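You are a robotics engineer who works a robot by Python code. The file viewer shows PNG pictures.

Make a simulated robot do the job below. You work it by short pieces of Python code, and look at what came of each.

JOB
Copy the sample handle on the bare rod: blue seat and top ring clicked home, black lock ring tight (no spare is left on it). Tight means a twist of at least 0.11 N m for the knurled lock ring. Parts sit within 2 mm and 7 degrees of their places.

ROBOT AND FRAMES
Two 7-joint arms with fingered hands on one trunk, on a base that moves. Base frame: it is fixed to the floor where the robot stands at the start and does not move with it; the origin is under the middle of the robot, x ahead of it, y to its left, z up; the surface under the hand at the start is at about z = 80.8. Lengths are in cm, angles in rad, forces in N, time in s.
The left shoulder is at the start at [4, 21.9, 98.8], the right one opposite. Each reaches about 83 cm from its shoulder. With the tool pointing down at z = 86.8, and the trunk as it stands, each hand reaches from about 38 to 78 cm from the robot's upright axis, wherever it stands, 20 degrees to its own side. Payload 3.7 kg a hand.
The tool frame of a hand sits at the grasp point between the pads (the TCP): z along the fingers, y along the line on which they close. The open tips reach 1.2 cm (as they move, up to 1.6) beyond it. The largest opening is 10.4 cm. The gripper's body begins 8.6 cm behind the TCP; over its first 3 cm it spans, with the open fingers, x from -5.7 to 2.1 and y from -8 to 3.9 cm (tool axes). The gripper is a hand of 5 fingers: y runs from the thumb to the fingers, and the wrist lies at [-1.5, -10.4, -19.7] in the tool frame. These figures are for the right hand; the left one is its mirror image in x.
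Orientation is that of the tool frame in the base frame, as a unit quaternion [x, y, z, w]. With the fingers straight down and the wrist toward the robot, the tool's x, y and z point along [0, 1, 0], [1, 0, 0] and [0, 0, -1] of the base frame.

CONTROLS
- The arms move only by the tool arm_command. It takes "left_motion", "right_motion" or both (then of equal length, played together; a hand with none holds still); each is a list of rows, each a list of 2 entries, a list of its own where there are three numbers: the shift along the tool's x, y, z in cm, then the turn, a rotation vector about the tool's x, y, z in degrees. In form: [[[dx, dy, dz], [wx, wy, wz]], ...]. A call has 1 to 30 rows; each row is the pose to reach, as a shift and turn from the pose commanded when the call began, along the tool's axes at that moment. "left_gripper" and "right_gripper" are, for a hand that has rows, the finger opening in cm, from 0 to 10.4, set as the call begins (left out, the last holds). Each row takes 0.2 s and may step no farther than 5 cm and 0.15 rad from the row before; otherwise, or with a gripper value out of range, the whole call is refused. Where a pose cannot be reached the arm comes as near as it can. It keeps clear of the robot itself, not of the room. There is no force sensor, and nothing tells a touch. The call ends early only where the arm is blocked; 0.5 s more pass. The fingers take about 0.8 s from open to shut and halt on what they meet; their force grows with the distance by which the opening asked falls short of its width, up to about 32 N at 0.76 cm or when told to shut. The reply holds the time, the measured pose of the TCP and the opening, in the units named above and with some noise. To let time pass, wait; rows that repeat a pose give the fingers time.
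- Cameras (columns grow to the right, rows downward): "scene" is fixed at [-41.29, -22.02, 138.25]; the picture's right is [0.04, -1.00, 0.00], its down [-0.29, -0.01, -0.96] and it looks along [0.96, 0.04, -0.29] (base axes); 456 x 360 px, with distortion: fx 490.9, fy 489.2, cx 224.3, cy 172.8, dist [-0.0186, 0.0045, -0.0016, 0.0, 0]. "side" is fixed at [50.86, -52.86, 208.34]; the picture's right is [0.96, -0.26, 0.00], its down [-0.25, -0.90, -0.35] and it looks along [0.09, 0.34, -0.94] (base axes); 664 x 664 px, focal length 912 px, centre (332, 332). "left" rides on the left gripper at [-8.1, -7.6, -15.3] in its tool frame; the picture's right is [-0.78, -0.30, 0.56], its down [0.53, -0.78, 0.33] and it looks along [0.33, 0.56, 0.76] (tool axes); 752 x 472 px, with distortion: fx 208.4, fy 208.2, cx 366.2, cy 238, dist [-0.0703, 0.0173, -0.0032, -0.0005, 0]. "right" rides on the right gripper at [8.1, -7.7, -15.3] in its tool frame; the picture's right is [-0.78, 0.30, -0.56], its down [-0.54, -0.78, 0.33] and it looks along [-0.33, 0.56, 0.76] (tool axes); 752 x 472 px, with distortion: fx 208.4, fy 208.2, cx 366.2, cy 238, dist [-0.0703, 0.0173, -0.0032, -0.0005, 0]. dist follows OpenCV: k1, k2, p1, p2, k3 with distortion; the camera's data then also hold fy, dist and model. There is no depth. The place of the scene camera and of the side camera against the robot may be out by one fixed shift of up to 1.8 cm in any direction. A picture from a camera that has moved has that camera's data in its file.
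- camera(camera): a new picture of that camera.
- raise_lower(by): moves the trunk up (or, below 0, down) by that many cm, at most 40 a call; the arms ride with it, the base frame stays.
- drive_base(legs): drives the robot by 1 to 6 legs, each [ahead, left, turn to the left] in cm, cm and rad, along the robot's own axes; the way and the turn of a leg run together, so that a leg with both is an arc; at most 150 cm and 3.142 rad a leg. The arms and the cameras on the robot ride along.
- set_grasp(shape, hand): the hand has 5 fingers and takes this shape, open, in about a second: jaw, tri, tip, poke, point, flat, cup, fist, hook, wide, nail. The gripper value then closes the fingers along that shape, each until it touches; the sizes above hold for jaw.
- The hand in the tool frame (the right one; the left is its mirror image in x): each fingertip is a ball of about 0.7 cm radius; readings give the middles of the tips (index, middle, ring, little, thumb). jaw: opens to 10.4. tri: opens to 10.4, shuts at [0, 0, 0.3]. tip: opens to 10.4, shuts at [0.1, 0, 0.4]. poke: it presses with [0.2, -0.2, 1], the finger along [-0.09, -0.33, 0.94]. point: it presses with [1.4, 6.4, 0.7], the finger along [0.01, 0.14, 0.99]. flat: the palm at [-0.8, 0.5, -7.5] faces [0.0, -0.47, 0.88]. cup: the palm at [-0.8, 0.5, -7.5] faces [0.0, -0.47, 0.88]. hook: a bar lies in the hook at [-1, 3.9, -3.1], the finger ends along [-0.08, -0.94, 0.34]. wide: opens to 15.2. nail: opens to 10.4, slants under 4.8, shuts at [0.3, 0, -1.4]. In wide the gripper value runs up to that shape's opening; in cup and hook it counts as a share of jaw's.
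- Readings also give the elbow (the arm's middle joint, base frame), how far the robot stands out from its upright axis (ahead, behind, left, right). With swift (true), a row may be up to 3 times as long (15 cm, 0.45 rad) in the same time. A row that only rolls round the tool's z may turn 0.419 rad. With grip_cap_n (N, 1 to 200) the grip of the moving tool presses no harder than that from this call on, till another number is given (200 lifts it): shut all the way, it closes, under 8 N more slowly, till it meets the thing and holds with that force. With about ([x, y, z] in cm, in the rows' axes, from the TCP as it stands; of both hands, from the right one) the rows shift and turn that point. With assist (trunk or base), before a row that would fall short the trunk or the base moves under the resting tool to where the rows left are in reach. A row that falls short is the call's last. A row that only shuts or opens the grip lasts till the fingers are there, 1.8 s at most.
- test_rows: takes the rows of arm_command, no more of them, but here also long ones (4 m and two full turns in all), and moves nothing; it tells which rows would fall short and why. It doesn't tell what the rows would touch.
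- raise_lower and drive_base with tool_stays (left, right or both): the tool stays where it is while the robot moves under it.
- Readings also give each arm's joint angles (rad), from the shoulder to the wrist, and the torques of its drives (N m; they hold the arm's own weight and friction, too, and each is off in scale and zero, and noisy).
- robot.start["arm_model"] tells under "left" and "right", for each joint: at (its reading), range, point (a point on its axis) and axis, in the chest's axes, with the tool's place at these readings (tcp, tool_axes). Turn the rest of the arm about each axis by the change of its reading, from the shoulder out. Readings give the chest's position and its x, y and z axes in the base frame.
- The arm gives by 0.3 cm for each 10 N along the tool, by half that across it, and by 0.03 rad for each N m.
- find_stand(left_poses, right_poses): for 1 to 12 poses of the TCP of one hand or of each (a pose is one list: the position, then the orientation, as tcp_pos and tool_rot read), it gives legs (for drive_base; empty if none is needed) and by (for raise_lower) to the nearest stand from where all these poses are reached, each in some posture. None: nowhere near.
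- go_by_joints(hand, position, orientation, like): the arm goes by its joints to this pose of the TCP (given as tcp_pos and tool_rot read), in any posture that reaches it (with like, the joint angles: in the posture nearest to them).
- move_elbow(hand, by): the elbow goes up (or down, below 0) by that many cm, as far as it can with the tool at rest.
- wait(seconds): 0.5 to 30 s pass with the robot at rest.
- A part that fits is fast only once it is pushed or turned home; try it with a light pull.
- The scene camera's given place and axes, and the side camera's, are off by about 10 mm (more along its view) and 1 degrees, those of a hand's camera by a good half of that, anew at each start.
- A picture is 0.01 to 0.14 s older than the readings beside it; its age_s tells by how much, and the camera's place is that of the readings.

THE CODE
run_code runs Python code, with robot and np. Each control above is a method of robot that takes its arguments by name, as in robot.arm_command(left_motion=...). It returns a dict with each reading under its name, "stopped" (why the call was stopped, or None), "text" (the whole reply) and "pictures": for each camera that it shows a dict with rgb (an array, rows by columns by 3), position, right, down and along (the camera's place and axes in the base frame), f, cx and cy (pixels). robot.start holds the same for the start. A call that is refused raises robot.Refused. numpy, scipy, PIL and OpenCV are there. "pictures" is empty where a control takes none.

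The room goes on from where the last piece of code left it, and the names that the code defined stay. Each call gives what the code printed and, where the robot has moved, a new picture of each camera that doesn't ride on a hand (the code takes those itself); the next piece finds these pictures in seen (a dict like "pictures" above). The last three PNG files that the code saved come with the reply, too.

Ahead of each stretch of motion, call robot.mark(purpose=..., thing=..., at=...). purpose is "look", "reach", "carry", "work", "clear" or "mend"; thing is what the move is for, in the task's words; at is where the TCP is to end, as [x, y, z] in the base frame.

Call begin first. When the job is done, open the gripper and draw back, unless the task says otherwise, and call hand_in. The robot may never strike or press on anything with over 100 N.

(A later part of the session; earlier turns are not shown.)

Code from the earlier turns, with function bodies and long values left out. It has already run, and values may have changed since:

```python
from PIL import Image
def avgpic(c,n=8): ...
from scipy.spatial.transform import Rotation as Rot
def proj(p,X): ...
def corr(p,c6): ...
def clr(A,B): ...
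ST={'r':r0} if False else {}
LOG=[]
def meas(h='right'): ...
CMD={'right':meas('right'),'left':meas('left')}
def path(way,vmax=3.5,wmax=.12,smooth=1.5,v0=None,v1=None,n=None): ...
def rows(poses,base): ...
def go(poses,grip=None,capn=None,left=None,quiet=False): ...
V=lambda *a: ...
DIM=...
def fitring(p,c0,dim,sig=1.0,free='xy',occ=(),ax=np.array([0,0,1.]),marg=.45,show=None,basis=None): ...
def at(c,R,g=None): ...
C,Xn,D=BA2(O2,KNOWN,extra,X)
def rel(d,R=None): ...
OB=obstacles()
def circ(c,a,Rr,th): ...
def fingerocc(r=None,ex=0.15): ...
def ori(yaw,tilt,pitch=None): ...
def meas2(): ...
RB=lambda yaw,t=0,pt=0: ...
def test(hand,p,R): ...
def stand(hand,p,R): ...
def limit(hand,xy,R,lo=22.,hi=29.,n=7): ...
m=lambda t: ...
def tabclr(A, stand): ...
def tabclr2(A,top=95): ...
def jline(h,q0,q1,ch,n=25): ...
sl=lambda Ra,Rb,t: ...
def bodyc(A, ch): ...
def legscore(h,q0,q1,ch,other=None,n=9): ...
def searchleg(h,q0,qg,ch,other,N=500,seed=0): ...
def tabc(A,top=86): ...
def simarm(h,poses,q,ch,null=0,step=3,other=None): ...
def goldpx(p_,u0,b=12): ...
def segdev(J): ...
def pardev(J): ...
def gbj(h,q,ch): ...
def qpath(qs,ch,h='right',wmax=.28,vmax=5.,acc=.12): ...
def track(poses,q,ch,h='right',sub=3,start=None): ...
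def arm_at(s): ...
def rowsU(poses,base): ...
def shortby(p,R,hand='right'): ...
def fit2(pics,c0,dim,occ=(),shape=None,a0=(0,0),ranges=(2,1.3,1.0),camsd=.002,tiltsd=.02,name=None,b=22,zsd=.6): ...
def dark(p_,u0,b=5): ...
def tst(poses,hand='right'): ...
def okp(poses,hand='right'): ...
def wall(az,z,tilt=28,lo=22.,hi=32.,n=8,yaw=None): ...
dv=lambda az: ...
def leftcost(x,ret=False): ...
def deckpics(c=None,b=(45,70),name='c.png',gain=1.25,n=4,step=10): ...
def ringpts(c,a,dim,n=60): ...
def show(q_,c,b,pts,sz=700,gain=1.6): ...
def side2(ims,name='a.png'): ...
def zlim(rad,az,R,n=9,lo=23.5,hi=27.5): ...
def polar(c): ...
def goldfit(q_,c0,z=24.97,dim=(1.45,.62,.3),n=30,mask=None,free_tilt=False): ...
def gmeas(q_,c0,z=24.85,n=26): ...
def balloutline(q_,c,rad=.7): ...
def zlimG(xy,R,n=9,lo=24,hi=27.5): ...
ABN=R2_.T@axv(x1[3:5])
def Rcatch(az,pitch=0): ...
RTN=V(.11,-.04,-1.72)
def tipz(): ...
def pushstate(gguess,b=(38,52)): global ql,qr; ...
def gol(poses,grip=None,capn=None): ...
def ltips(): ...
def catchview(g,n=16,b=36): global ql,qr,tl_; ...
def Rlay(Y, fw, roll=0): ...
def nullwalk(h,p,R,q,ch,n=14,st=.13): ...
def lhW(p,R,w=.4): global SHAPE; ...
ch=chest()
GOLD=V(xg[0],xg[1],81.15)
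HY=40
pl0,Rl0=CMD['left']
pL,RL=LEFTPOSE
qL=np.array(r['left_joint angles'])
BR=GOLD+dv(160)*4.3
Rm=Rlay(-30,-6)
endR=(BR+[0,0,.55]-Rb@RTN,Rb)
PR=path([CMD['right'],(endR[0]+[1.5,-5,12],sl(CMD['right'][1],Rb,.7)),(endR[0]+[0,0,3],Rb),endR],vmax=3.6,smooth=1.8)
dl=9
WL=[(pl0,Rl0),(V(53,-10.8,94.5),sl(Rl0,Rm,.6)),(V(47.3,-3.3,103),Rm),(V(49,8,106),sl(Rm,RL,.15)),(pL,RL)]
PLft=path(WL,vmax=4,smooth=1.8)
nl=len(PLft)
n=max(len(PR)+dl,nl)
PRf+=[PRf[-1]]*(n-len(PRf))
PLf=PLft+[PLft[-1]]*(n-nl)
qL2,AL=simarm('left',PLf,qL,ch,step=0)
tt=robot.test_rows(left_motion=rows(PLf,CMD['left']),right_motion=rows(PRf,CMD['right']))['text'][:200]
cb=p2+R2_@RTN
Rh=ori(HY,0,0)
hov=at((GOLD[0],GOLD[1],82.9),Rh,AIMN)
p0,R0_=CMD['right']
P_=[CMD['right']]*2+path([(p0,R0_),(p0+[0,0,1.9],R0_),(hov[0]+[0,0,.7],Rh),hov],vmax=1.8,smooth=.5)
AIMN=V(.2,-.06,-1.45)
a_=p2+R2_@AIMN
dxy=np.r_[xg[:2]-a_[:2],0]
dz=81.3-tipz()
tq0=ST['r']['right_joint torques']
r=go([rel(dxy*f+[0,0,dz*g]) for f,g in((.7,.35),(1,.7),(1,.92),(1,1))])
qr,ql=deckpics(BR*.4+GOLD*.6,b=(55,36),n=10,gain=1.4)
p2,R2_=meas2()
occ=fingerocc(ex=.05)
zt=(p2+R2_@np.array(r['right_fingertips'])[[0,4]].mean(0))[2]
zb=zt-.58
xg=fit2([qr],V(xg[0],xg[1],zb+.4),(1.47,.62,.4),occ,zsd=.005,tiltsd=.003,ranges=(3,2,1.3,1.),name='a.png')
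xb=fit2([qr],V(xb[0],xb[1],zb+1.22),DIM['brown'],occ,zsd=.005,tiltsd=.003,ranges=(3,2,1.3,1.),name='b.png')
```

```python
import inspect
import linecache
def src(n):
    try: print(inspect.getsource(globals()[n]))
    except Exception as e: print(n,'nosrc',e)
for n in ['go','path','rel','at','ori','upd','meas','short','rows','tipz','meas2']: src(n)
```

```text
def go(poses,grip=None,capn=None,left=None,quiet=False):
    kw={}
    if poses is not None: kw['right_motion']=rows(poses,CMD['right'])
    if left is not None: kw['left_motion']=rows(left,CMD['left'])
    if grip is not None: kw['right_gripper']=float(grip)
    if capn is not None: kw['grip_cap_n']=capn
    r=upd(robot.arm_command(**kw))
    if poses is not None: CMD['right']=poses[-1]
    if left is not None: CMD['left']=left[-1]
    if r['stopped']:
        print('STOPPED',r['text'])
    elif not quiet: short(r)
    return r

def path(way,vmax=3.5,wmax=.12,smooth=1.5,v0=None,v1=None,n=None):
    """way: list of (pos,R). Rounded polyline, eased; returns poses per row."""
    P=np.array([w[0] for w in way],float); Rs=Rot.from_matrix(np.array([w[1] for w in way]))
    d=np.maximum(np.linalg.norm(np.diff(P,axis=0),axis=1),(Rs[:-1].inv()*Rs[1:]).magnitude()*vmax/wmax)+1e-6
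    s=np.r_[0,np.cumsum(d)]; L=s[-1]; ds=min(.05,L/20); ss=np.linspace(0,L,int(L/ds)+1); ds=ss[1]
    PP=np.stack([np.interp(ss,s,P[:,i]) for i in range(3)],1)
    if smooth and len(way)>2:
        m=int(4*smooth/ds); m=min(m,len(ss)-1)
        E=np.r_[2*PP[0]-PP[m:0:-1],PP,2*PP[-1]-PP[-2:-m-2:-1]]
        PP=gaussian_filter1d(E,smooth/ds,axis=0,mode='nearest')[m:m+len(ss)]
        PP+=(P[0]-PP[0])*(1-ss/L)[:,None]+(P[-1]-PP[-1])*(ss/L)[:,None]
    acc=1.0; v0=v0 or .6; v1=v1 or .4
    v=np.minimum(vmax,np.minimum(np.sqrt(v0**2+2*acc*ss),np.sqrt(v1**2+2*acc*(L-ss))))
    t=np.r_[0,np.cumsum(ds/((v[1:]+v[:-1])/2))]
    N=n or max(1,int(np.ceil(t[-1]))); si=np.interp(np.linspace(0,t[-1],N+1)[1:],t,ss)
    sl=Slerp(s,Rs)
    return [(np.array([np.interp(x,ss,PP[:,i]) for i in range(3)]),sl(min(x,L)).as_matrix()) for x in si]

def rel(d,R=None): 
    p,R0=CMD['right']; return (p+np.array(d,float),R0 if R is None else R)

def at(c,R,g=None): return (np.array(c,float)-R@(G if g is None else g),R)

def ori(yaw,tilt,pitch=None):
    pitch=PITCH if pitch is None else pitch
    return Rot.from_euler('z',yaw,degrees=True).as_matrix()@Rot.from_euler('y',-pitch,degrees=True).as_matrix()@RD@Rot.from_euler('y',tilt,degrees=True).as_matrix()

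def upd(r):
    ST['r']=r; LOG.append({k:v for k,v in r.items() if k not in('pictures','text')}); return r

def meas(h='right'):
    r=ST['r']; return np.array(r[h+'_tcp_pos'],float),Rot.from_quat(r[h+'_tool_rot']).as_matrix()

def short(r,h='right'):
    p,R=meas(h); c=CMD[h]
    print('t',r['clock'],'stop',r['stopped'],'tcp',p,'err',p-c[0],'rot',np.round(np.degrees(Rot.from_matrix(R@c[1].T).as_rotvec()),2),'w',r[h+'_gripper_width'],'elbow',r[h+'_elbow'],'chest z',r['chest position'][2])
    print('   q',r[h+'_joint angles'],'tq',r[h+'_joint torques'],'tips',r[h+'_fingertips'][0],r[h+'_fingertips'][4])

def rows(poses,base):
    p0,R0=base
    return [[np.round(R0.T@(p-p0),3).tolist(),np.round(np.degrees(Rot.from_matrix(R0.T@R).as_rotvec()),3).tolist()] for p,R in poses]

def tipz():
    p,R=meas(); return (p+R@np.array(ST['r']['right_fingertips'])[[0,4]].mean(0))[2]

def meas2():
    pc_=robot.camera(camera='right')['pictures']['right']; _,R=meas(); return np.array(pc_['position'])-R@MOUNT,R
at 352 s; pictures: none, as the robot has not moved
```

```python
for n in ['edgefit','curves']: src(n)
qr,ql=deckpics(b=(70,70))
print(CMD['right'][0],meas()[0],tipz())
```

```text
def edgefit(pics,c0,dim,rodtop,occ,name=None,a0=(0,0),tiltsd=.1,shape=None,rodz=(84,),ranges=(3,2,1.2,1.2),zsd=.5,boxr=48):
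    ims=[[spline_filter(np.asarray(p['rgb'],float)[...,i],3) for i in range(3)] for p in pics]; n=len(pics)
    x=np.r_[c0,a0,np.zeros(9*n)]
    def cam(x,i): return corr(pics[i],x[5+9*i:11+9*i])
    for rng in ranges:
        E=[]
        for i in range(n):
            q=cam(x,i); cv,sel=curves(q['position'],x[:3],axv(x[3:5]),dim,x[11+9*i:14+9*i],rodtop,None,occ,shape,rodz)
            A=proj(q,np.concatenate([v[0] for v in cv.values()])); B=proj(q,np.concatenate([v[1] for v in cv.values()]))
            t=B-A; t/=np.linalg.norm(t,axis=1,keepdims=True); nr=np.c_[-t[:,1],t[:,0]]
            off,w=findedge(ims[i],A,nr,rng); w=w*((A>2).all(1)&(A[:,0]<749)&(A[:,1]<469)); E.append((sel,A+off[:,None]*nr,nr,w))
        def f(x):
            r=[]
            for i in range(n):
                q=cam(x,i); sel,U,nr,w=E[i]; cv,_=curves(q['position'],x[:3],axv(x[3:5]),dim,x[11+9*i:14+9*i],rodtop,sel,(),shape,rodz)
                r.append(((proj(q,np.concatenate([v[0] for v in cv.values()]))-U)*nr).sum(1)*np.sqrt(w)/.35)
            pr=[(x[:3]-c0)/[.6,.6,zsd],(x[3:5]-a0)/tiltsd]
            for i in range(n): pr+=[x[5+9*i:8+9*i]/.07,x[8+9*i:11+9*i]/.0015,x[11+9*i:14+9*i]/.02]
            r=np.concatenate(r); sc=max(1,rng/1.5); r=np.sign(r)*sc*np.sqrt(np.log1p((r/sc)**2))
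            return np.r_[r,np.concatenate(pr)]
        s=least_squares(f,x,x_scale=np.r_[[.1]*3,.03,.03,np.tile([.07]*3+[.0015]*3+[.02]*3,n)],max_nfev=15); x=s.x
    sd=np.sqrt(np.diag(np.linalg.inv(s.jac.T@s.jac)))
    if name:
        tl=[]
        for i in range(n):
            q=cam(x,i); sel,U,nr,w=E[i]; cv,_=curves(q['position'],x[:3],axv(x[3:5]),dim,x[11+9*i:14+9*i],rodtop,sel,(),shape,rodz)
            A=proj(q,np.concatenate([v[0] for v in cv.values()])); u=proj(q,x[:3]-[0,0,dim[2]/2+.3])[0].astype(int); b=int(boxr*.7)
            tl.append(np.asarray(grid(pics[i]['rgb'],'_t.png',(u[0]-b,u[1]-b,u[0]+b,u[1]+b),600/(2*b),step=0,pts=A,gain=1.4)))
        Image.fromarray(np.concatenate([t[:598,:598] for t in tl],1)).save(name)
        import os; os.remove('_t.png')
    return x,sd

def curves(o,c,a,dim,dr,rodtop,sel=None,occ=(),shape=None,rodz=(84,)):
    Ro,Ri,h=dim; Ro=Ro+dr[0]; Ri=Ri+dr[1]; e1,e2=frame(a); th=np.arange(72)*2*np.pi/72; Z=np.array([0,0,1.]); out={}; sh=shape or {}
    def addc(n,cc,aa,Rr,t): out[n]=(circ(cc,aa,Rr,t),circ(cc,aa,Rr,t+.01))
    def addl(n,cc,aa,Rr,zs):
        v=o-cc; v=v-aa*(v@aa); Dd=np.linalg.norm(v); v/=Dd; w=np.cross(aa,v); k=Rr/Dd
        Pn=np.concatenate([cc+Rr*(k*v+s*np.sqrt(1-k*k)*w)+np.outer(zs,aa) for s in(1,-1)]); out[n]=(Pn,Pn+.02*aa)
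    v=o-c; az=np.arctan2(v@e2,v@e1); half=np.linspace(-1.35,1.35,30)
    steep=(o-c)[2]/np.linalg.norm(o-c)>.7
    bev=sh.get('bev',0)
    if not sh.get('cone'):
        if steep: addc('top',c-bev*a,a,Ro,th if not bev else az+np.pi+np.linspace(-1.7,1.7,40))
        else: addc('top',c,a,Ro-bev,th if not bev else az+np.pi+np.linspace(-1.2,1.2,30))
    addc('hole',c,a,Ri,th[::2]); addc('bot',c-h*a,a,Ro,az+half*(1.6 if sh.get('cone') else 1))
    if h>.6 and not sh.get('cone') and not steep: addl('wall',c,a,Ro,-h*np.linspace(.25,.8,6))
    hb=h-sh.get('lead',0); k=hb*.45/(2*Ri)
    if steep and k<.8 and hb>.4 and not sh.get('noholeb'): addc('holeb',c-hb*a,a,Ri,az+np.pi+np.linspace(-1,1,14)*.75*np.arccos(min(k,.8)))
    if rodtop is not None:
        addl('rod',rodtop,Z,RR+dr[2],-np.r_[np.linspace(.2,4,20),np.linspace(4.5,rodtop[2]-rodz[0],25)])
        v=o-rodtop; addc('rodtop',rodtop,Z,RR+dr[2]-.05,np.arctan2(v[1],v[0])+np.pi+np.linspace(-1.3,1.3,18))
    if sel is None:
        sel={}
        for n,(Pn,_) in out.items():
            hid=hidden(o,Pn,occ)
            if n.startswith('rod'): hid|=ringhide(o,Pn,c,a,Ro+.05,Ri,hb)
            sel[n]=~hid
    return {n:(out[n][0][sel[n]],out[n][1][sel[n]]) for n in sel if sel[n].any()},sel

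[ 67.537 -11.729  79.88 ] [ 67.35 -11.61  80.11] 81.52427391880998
at 352 s; pictures: c.png
```

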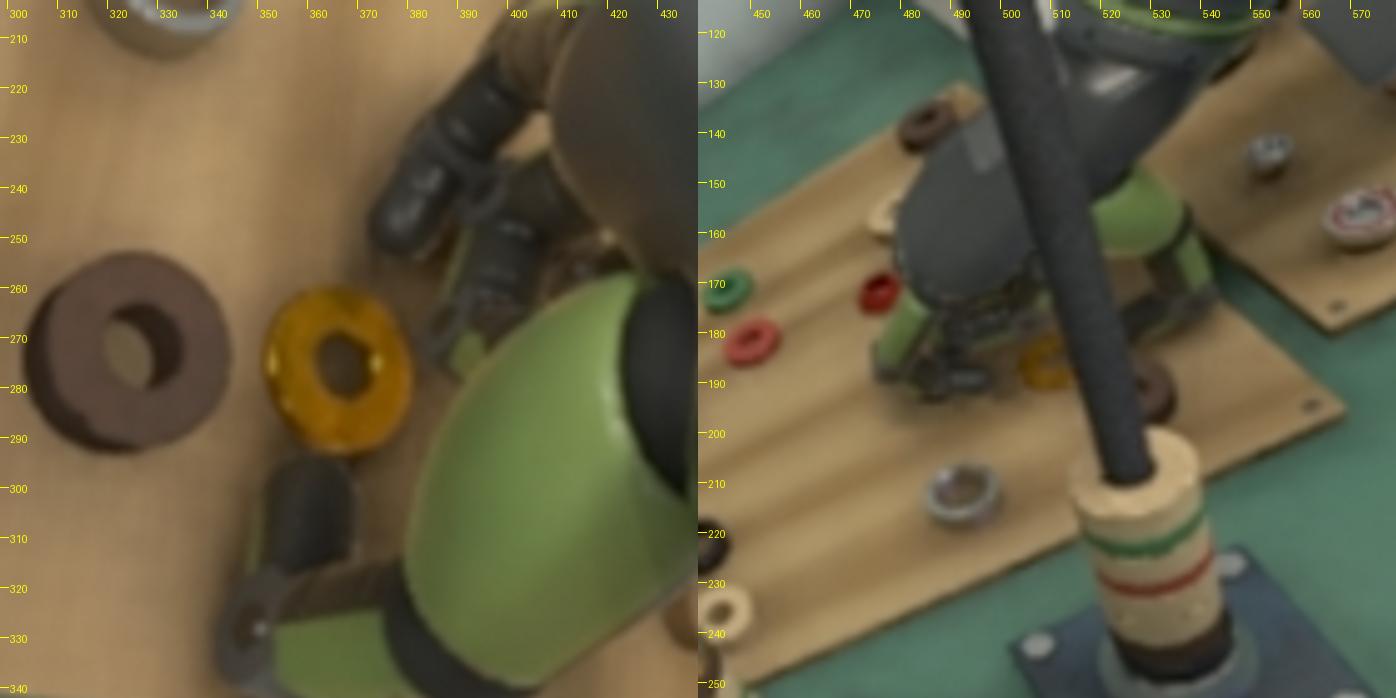

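```python
p,R=meas2(); print(p,meas()[0])
for l in LOG[-6:]: print(l['clock'],l['right_tcp_pos'],l['right_gripper_width'],l['right_fingertips'][0],l['right_fingertips'][4])
q_=qr
for zb in (80.82,80.94):
    g=gmeas(q_,V(67.25,-11.45,zb+.4),z=zb+.4) if 0 else None
    cb=fitring(q_,V(63.5,-9.9,zb+1.25),DIM['brown'],.7,'xy',occ=fingerocc())[0]
    cg=fitring(q_,V(67.25,-11.45,zb+.4),DIM['gold'],.7,'xy',occ=fingerocc())[0]
    print(zb,cb,cg,R.T@(cb-p),R.T@(cg-p))
    if zb<80.9: im=show(q_,(cb+cg)/2,45,np.r_[ringpts(cb,V(0,0,1),DIM['brown']),ringpts(cg,V(0,0,1),DIM['gold'])])
    else: im2=show(q_,(cb+cg)/2,45,np.r_[ringpts(cb,V(0,0,1),DIM['brown']),ringpts(cg,V(0,0,1),DIM['gold'])])
side2([im,im2])
```

```text
[ 67.453 -11.559  80.098] [ 67.35 -11.61  80.11]
339.6 [61.8, -21.82, 107.95] 2.29 [0.19, 1.79, -1.28] [0.23, -2.08, -1.47]
342.0 [61.77, -21.81, 107.99] 2.29 [0.19, 1.79, -1.28] [0.23, -2.08, -1.47]
347.4 [63.93, -10.35, 80.84] 2.29 [0.19, 1.79, -1.28] [0.23, -2.08, -1.47]
348.2 [63.91, -10.31, 80.64] 2.29 [0.19, 1.79, -1.28] [0.23, -2.08, -1.47]
350.7 [67.59, -11.47, 81.4] 4.06 [0.16, 2.65, -1.47] [0.07, -2.74, -1.47]
351.8 [67.35, -11.61, 80.11] 4.08 [0.15, 2.65, -1.36] [0.07, -2.74, -1.47]
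80.82 [63.36 -9.96 82.07] [ 67.121 -11.538  81.22 ] [ 3.847 -2.098 -1.999] [ 0.225 -0.234 -1.124]
80.94 [63.307 -9.965 82.19 ] [ 67.044 -11.532  81.34 ] [ 3.876 -2.142 -2.12 ] [ 0.279 -0.288 -1.245]
at 352 s; pictures: a.png
```

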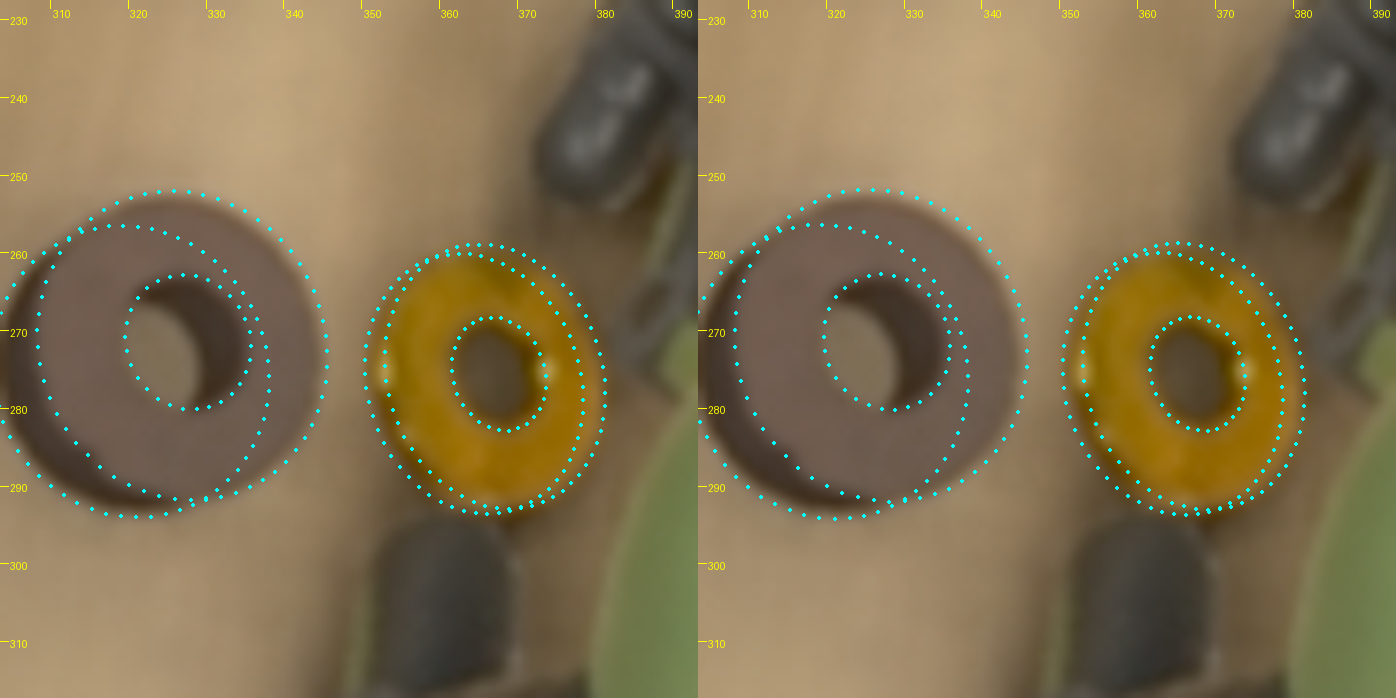

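```python
p,R=meas()
hop=R@(V(3.86,-2.11,0)-V(.23,-.09,0)); hop[2]=0
print(hop)
robot.mark(purpose='mend',thing='gold ring',at=np.round(p+hop+[0,0,1.3],1).tolist())
u=hop/np.linalg.norm(hop); hp=hop+u*.05
zt=1.25+.12+.03
P=[rel([0,0,0]),rel([0,0,.05]),rel([0,0,.85]),rel(hp*.1+[0,0,1.65]),rel(hp*.45+[0,0,1.85]),rel(hp*.85+[0,0,1.8]),rel(hp+[0,0,1.62]),rel(hp+[0,0,zt])]
r=go(P,grip=1.7,capn=4.5)
qr,ql=deckpics(b=(40,40),n=2)
print(tipz())
```

```text
[-3.879  1.486  0.   ]
t 354.1 stop None tcp [ 63.52 -10.17  81.26] err [-0.091  0.055 -0.02 ] rot [-0.04 -0.36 -0.05] w 1.84 elbow [46.8, -43.28, 112.78] chest z 112.28
   q [1.627, 0.672, -2.026, 1.944, 0.887, -0.682, 0.944] tq [11.97, -0.73, 5.32, 1.32, -0.33, 0.06, 0.01] tips [0.36, 1.63, -1.43] [0.39, -1.59, -1.55]
82.7483355755045
at 354 s; pictures: scene, side, c.png
```

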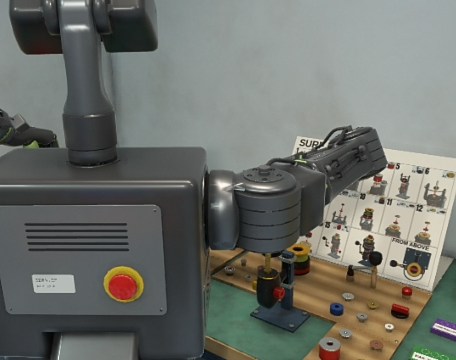

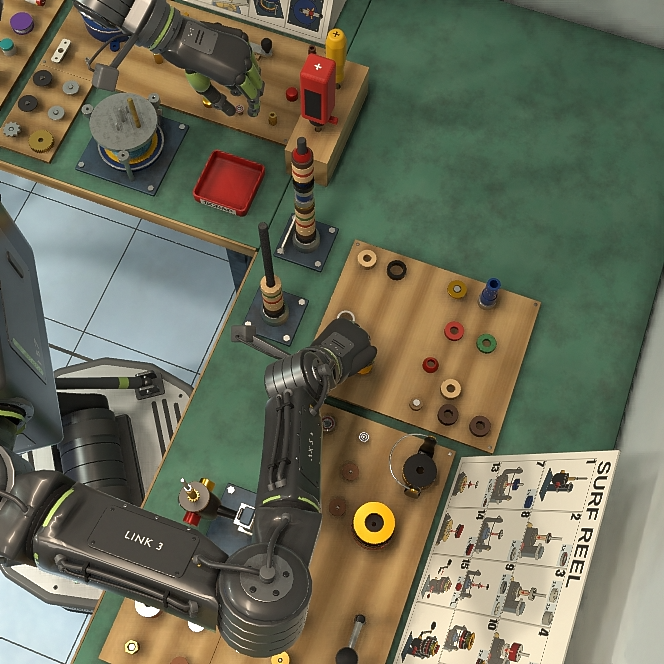

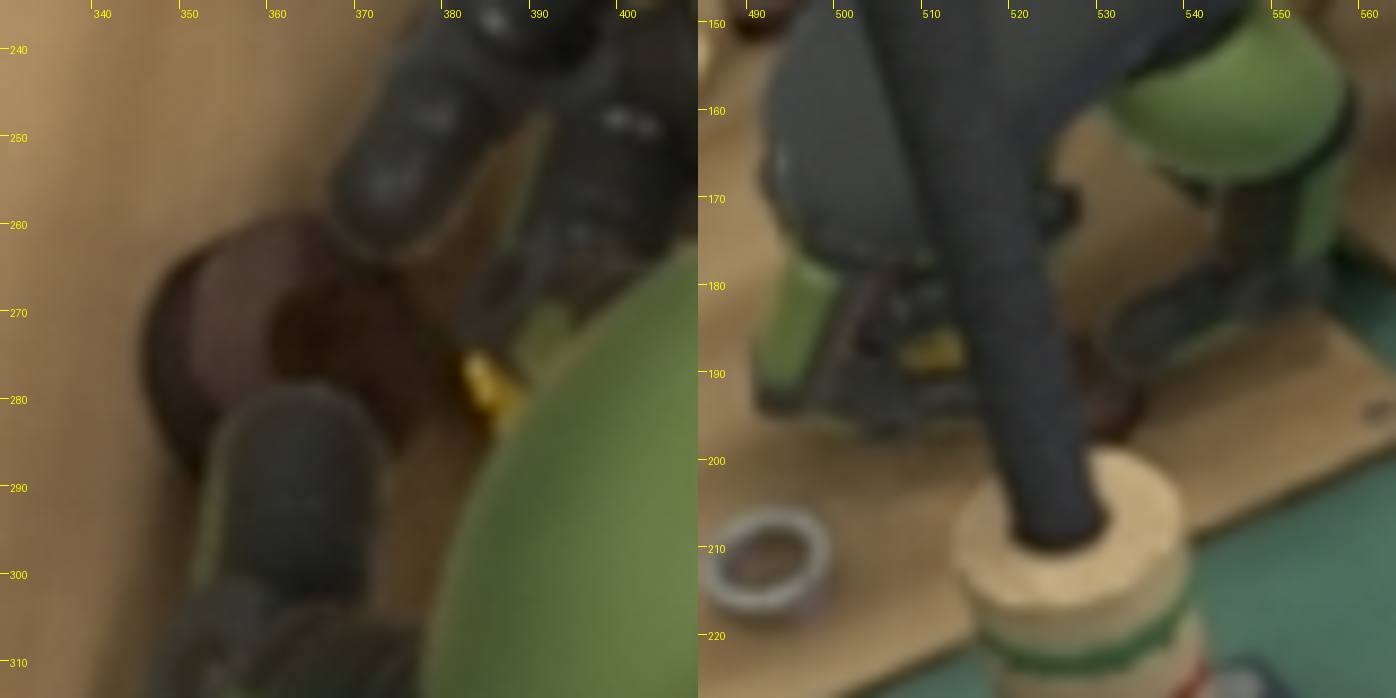

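```python
qr,ql=deckpics(c=V(66,-11,81.2),b=(55,40),n=6,gain=1.6)
ps=corr(avgpic('side',4),C['side'])
print(C.keys())
u=proj(ps,V(66.5,-11.2,81.2))[0]; print(u)
cand=V(67.12,-11.54,81.22)
side2([show(qr,cand,35,ringpts(cand,V(0,0,1),DIM['gold'])),show(ql,cand,25,ringpts(cand,V(0,0,1),DIM['gold']))],'a.png')
Image.fromarray(show(ps,cand,30,ringpts(cand,V(0,0,1),DIM['gold'],n=20))).save('b.png')
```

```text
dict_keys(['scene', 'side', 'left', 'right'])
[355.495 363.159]
at 354 s; pictures: c.png, a.png, b.png
```

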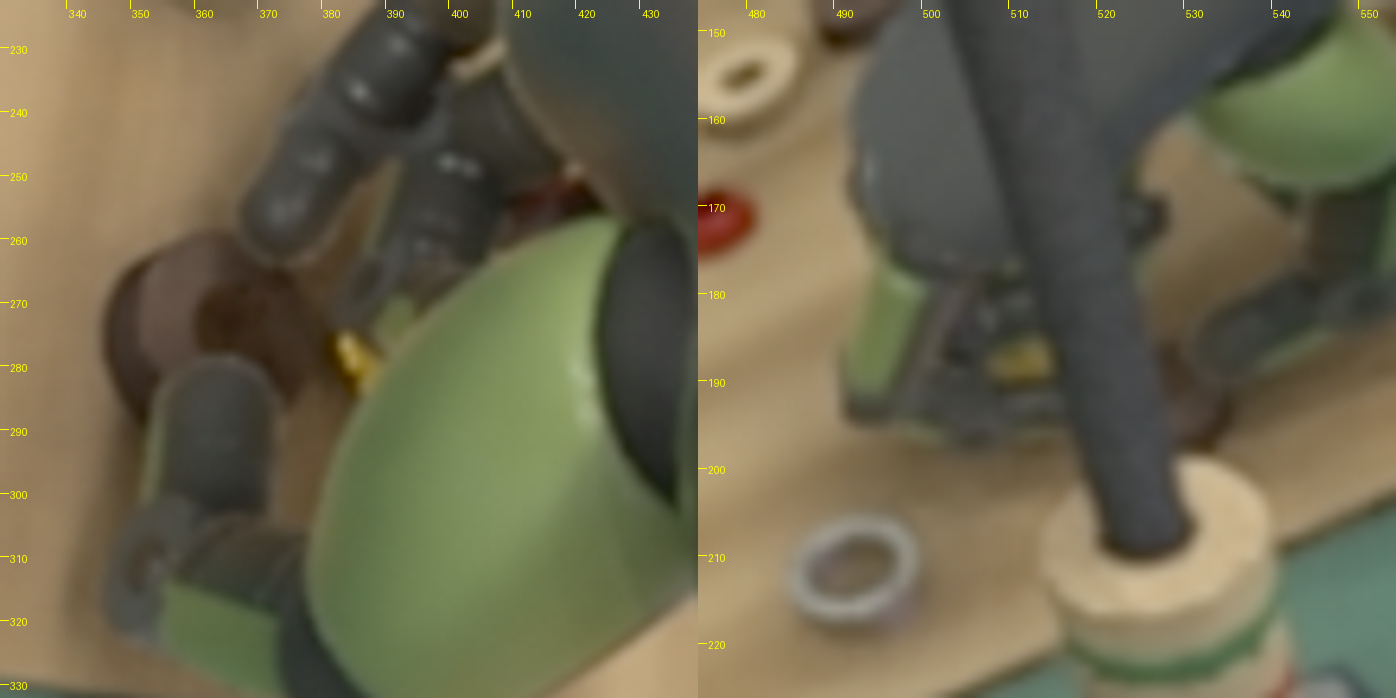

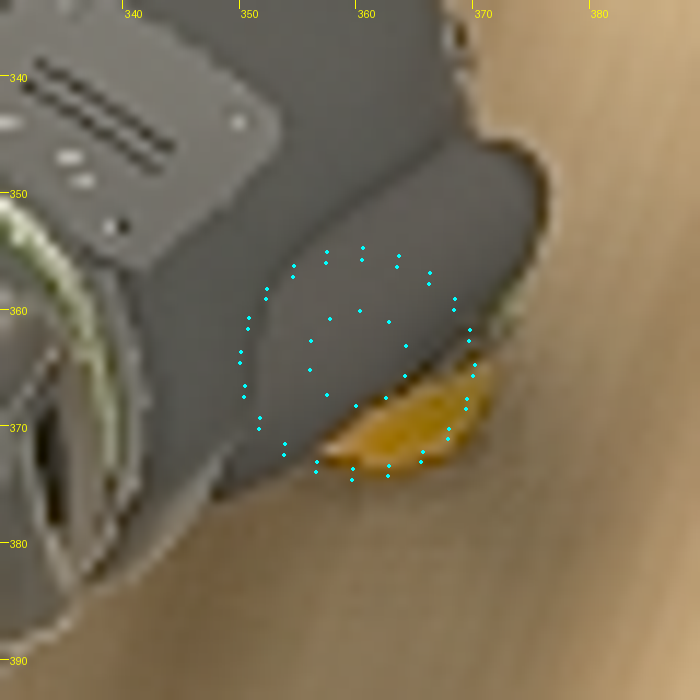

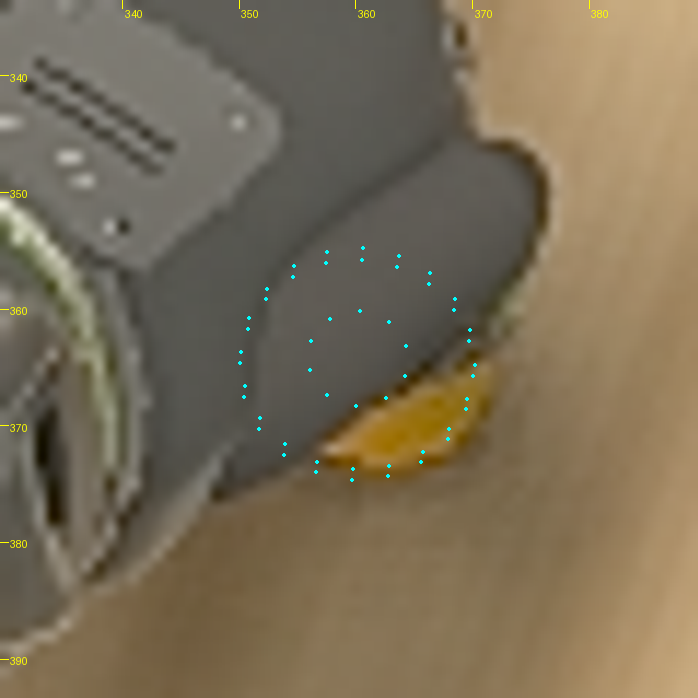

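```python
p,R=meas(); gc=V(67.12,-11.54,81.22)+R@V(0,.2,0)
tp=gc-R@V(.2,-.05,0); tp[2]=80.55
robot.mark(purpose='mend',thing='gold ring',at=np.round(tp*[1,1,0]+[0,0,80.1],1).tolist())
d=tp-CMD['right'][0]+V(.08,-.05,0)
P=[rel([0,0,.2]),rel(d*[.2,.2,0]+[0,0,.4]),rel(d*[.6,.6,0]+[0,0,.4]),rel(d*[.95,.95,0]+[0,0,.1]),rel(d)]
r=go(P,grip=3.9,capn=30)
qr,ql=deckpics(b=(45,40),n=4); p,R=meas2()
cb=fitring(qr,V(63.36,-9.96,82.07),DIM['brown'],.7,'xy',occ=fingerocc())[0]
cg=fitring(qr,gc,DIM['gold'],.7,'xy',occ=fingerocc())[0]
print(tipz(),cb,cg,R.T@(cb-p),R.T@(cg-p))
Image.fromarray(show(qr,(cb+cg)/2,45,np.r_[ringpts(cb,V(0,0,1),DIM['brown']),ringpts(cg,V(0,0,1),DIM['gold'])])).save('a.png')
```

```text
t 355.6 stop None tcp [ 67.38 -11.52  80.57] err [-0.14   0.063  0.02 ] rot [-0.1  -0.21  0.1 ] w 4.0 elbow [47.19, -42.95, 112.79] chest z 112.28
   q [1.632, 0.646, -2.051, 1.784, 1.033, -0.583, 0.775] tq [13.81, -0.62, 6.38, 0.75, -0.31, 0.27, 0.04] tips [0.08, 2.73, -1.37] [0.02, -2.86, -1.47]
81.98969774276358 [63.269 -9.993 82.07 ] [ 67.139 -11.446  81.221] [ 3.793 -2.149 -1.695] [ 0.192 -0.127 -0.829]
at 356 s; pictures: scene, side, c.png, a.png
```

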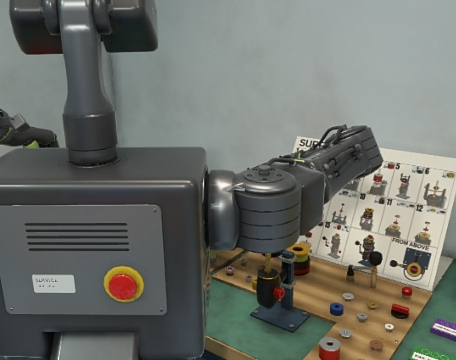

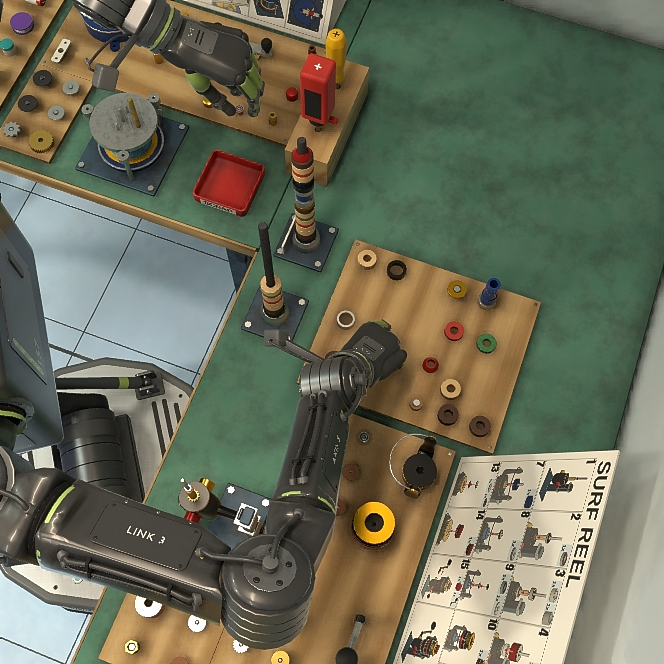

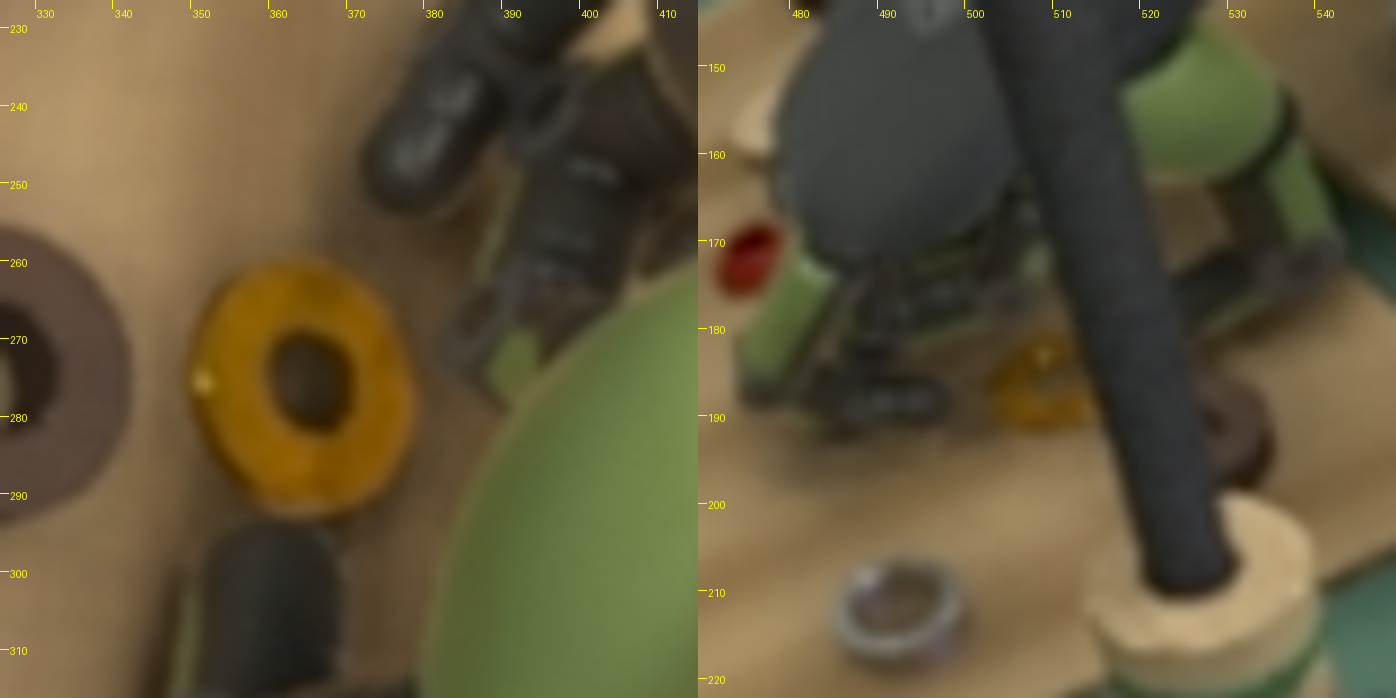

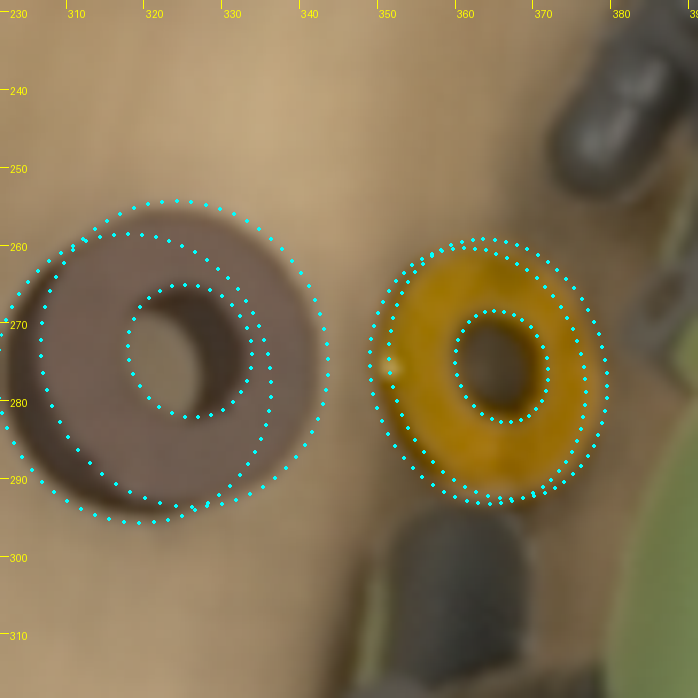

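```python
for l in LOG:
    t=np.array(l['right_fingertips']); 
    if t[4][2]<-.9 and l['right_tcp_pos'][2]<90 and l['right_tcp_pos'][2]>70:
        p_=np.array(l['right_tcp_pos']); R_=Rot.from_quat(l['right_tool_rot']).as_matrix()
        print(l['clock'],np.round(p_+R_@t[[0,4]].mean(0),2),'w',l['right_gripper_width'],'gap %.2f'%np.linalg.norm(t[0]-t[4]),t[0],t[4],'tilt %.0f'%np.degrees(np.arccos(-R_[2,2])),l['right_joint torques'][0])
```

```text
78.7 [68.55 -9.12 85.38] w 4.03 gap 5.31 [ 0.11  2.64 -1.42] [ 0.06 -2.67 -1.48] tilt 27 14.27
79.8 [68.81 -8.18 81.59] w 4.0 gap 5.59 [ 0.15  2.7  -1.41] [ 0.11 -2.89 -1.45] tilt 27 13.38
80.3 [68.89 -8.2  81.6 ] w 4.02 gap 5.57 [ 0.17  2.77 -1.4 ] [ 0.18 -2.8  -1.5 ] tilt 27 12.12
81.2 [68.8  -7.93 81.64] w 2.64 gap 4.04 [ 0.26  1.81 -1.39] [ 0.38 -2.23 -1.48] tilt 27 13.07
82.5 [69.12 -8.17 84.03] w 2.23 gap 3.75 [ 0.26  1.81 -1.39] [ 0.25 -1.94 -1.42] tilt 27 14.44
88.5 [ 63.2  -17.88  90.4 ] w 0.0 gap 1.15 [ 0.45  0.43 -1.3 ] [ 0.22 -0.69 -1.45] tilt 27 12.07
130.8 [80.51 -1.06 83.12] w 3.93 gap 5.36 [ 0.12  2.58 -1.26] [ 0.06 -2.78 -1.47] tilt 10 17.5
131.7 [80.46 -1.18 81.6 ] w 3.99 gap 5.37 [ 0.21  2.59 -1.36] [ 0.06 -2.78 -1.47] tilt 10 14.98
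133.2 [80.44 -0.99 81.51] w 2.41 gap 3.91 [ 0.26  1.86 -1.41] [ 0.15 -2.04 -1.59] tilt 10 15.93
134.5 [80.51 -1.06 83.55] w 2.25 gap 3.84 [ 0.29  1.82 -1.27] [ 0.13 -2.01 -1.53] tilt 10 17.22
136.5 [80.44 -1.   83.52] w 2.27 gap 3.97 [ 0.29  1.82 -1.27] [ 0.22 -2.14 -1.52] tilt 10 17.52
144.8 [56.65 -0.45 90.81] w 2.3 gap 3.92 [ 0.15  1.84 -1.43] [ 0.22 -2.08 -1.52] tilt 31 11.64
192.3 [ 63.98 -20.37  84.43] w 3.89 gap 5.38 [ 0.11  2.68 -1.36] [ 0.09 -2.7  -1.43] tilt 42 13.67
193.4 [ 64.55 -21.44  81.87] w 3.89 gap 5.38 [ 0.11  2.68 -1.36] [ 0.09 -2.7  -1.43] tilt 42 14.01
195.3 [ 64.35 -21.19  82.21] w 2.37 gap 3.76 [ 0.14  1.86 -1.45] [ 0.17 -1.9  -1.58] tilt 42 14.05
196.9 [ 63.98 -18.71  86.46] w 3.99 gap 5.44 [ 0.04  2.66 -1.4 ] [ 0.08 -2.78 -1.52] tilt 42 13.38
210.3 [ 65.59 -17.97  83.01] w 3.89 gap 5.34 [ 0.12  2.56 -1.27] [ 0.07 -2.78 -1.47] tilt 14 15.27
211.7 [ 65.15 -18.88  81.47] w 4.0 gap 5.36 [ 0.14  2.62 -1.35] [ 0.06 -2.74 -1.54] tilt 25 13.89
213.2 [ 65.22 -18.67  81.54] w 2.43 gap 3.97 [ 0.3  1.9 -1.4] [ 0.18 -2.07 -1.53] tilt 25 14.45
215.3 [ 68.11 -14.81  83.33] w 2.11 gap 3.72 [ 0.18  1.79 -1.27] [ 0.15 -1.93 -1.44] tilt 4 13.88
216.2 [ 67.98 -14.82  82.03] w 2.11 gap 3.72 [ 0.18  1.79 -1.27] [ 0.15 -1.93 -1.44] tilt 4 14.47
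218.2 [ 67.96 -14.81  81.99] w 2.11 gap 3.72 [ 0.18  1.79 -1.27] [ 0.15 -1.93 -1.44] tilt 4 14.38
226.0 [ 68.38 -13.11  83.02] w 3.82 gap 5.34 [ 0.04  2.66 -1.42] [ 0.18 -2.68 -1.53] tilt 0 14.27
227.0 [ 68.5  -12.73  81.55] w 3.91 gap 5.23 [ 0.1   2.55 -1.35] [ 0.18 -2.68 -1.53] tilt 0 11.88
228.4 [ 68.56 -12.61  81.53] w 2.64 gap 3.98 [ 0.22  2.03 -1.47] [ 0.22 -1.95 -1.49] tilt 0 13.06
230.1 [ 76.74 -13.97  83.12] w 2.46 gap 3.91 [ 0.24  1.96 -1.45] [ 0.22 -1.95 -1.49] tilt 0 15.79
230.8 [ 76.56 -14.07  82.76] w 2.45 gap 3.91 [ 0.24  1.96 -1.45] [ 0.22 -1.95 -1.49] tilt nan 16.06
232.9 [ 76.58 -14.18  85.51] w 3.99 gap 5.47 [ 0.04  2.66 -1.45] [ 0.19 -2.81 -1.49] tilt nan 16.41
347.4 [ 63.49 -10.05  82.13] w 2.29 gap 3.87 [ 0.19  1.79 -1.28] [ 0.23 -2.08 -1.47] tilt 13 13.63
348.2 [ 63.47 -10.01  81.93] w 2.29 gap 3.87 [ 0.19  1.79 -1.28] [ 0.23 -2.08 -1.47] tilt 13 13.2
350.7 [ 67.48 -11.41  82.87] w 4.06 gap 5.39 [ 0.16  2.65 -1.47] [ 0.07 -2.74 -1.47] tilt 0 14.61
351.8 [ 67.23 -11.56  81.52] w 4.08 gap 5.39 [ 0.15  2.65 -1.36] [ 0.07 -2.74 -1.47] tilt 0 11.68
354.1 [63.29 -9.87 82.75] w 1.84 gap 3.22 [ 0.36  1.63 -1.43] [ 0.39 -1.59 -1.55] tilt 0 11.97
355.6 [ 67.29 -11.52  81.99] w 4.0 gap 5.59 [ 0.08  2.73 -1.37] [ 0.02 -2.86 -1.47] tilt 0 13.81
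at 356 s; pictures: none, as the robot has not moved
```

```python
bt=R.T@(cb-p); gt_=R.T@(cg-p)
go([rel([0,0,-.35]),rel([0,0,-.6])],quiet=True); print('tip z',tipz())
r=go([CMD['right']]*3,grip=1.7,capn=4.5,quiet=True); t=np.array(r['right_fingertips']); gap=np.linalg.norm(t[0]-t[4]); print(r['clock'],'gap',gap,t[0],t[4],tipz())
if 3.7<gap<4.3:
    p,R=meas(); mid=(t[0]+t[4])/2
    hop=R@(V(bt[0],bt[1],0)-V(gt_[0]+.03,np.clip(mid[1],-.12,.05),0)); hop[2]=0
    u=hop/np.linalg.norm(hop); hp=hop+u*.03
    P=[rel([0,0,.8]),rel(hp*.08+[0,0,1.55]),rel(hp*.45+[0,0,1.75]),rel(hp*.87+[0,0,1.7]),rel(hp+[0,0,1.52]),rel(hp+[0,0,1.33])]
    r=go(P)
qr,ql=deckpics(b=(40,40),n=2)
print(tipz())
```

```text
tip z 81.51879912980421
357.8 gap 3.900230762403681 [ 0.17  1.91 -1.54] [ 0.2  -1.99 -1.57] 81.53462774289184
t 359.3 stop None tcp [ 63.47 -10.15  81.47] err [-0.112  0.039  0.19 ] rot [ 0.01 -0.26 -0.05] w 2.25 elbow [46.66, -43.43, 112.77] chest z 112.23
   q [1.627, 0.674, -2.019, 1.946, 0.892, -0.688, 0.941] tq [11.52, -1.83, 4.87, 1.16, -0.08, 0.23, -0.01] tips [0.28, 1.78, -1.41] [0.23, -1.86, -1.51]
82.92913665142983
at 359 s; pictures: scene, side, c.png
```

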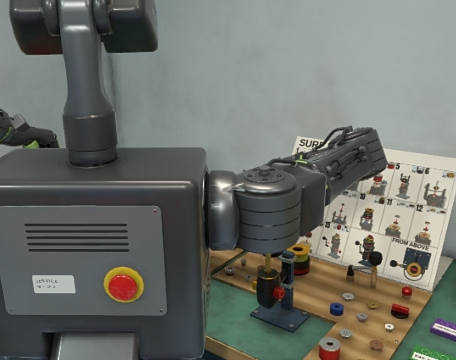

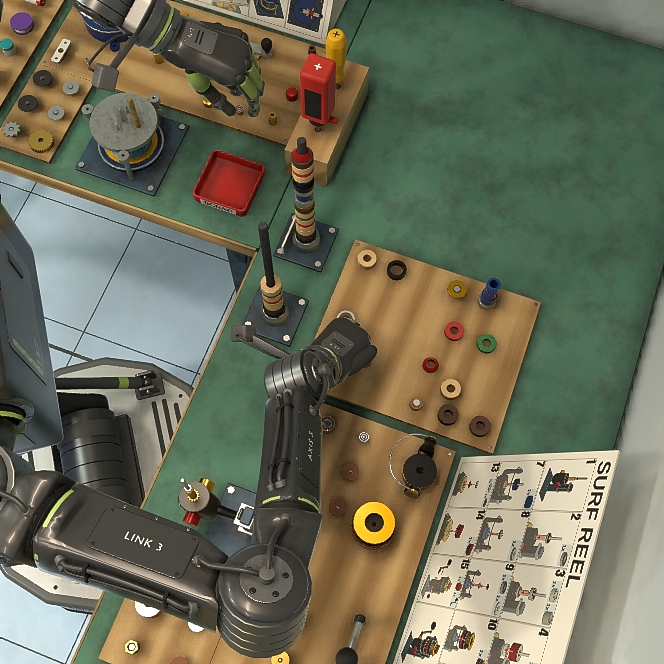

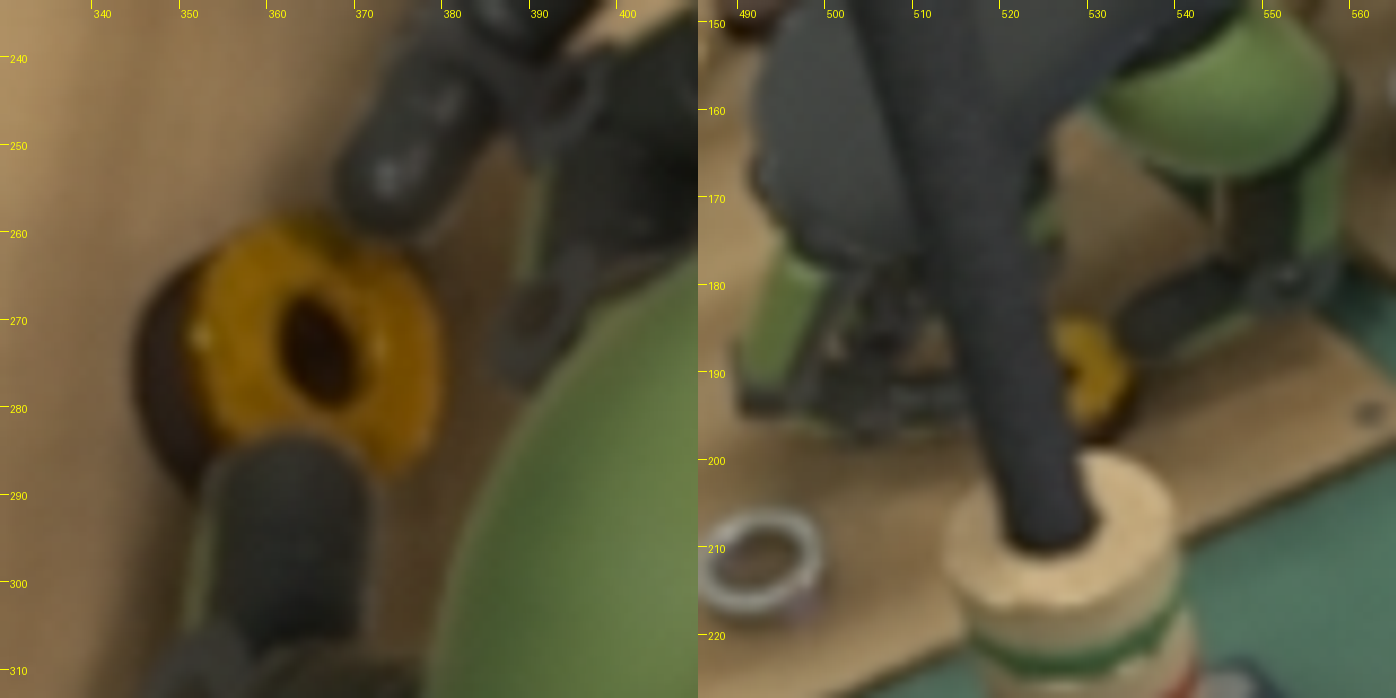

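```python
qr,ql=deckpics(b=(40,40),n=6); p,R=meas2()
cb0=V(63.3,-9.98,82.07)
ims=[]
for zb in (80.72,80.82):
    cg=fitring(qr,V(63.3,-9.98,zb+1.25+.4),DIM['gold'],.7,'xy',occ=fingerocc(ex=.05),marg=.1)[0]
    print(zb,cg,R.T@(cg-p))
    c2=cg-[0,0,.4]
    ims.append(show(qr,cg,26,np.r_[ringpts(cg,V(0,0,1),DIM['gold']),circ(cg-[0,0,1.65],V(0,0,1),1.45,np.arange(60)*np.pi/30)],gain=1.9))
side2(ims)
Image.fromarray(show(qr,cg,26,None,gain=2.2)).save('b.png')
```

```text
80.72 [63.401 -9.841 82.37 ] [ 0.19   0.059 -0.971]
80.82 [63.328 -9.835 82.47 ] [ 0.241  0.007 -1.071]
at 359 s; pictures: c.png, a.png, b.png
```

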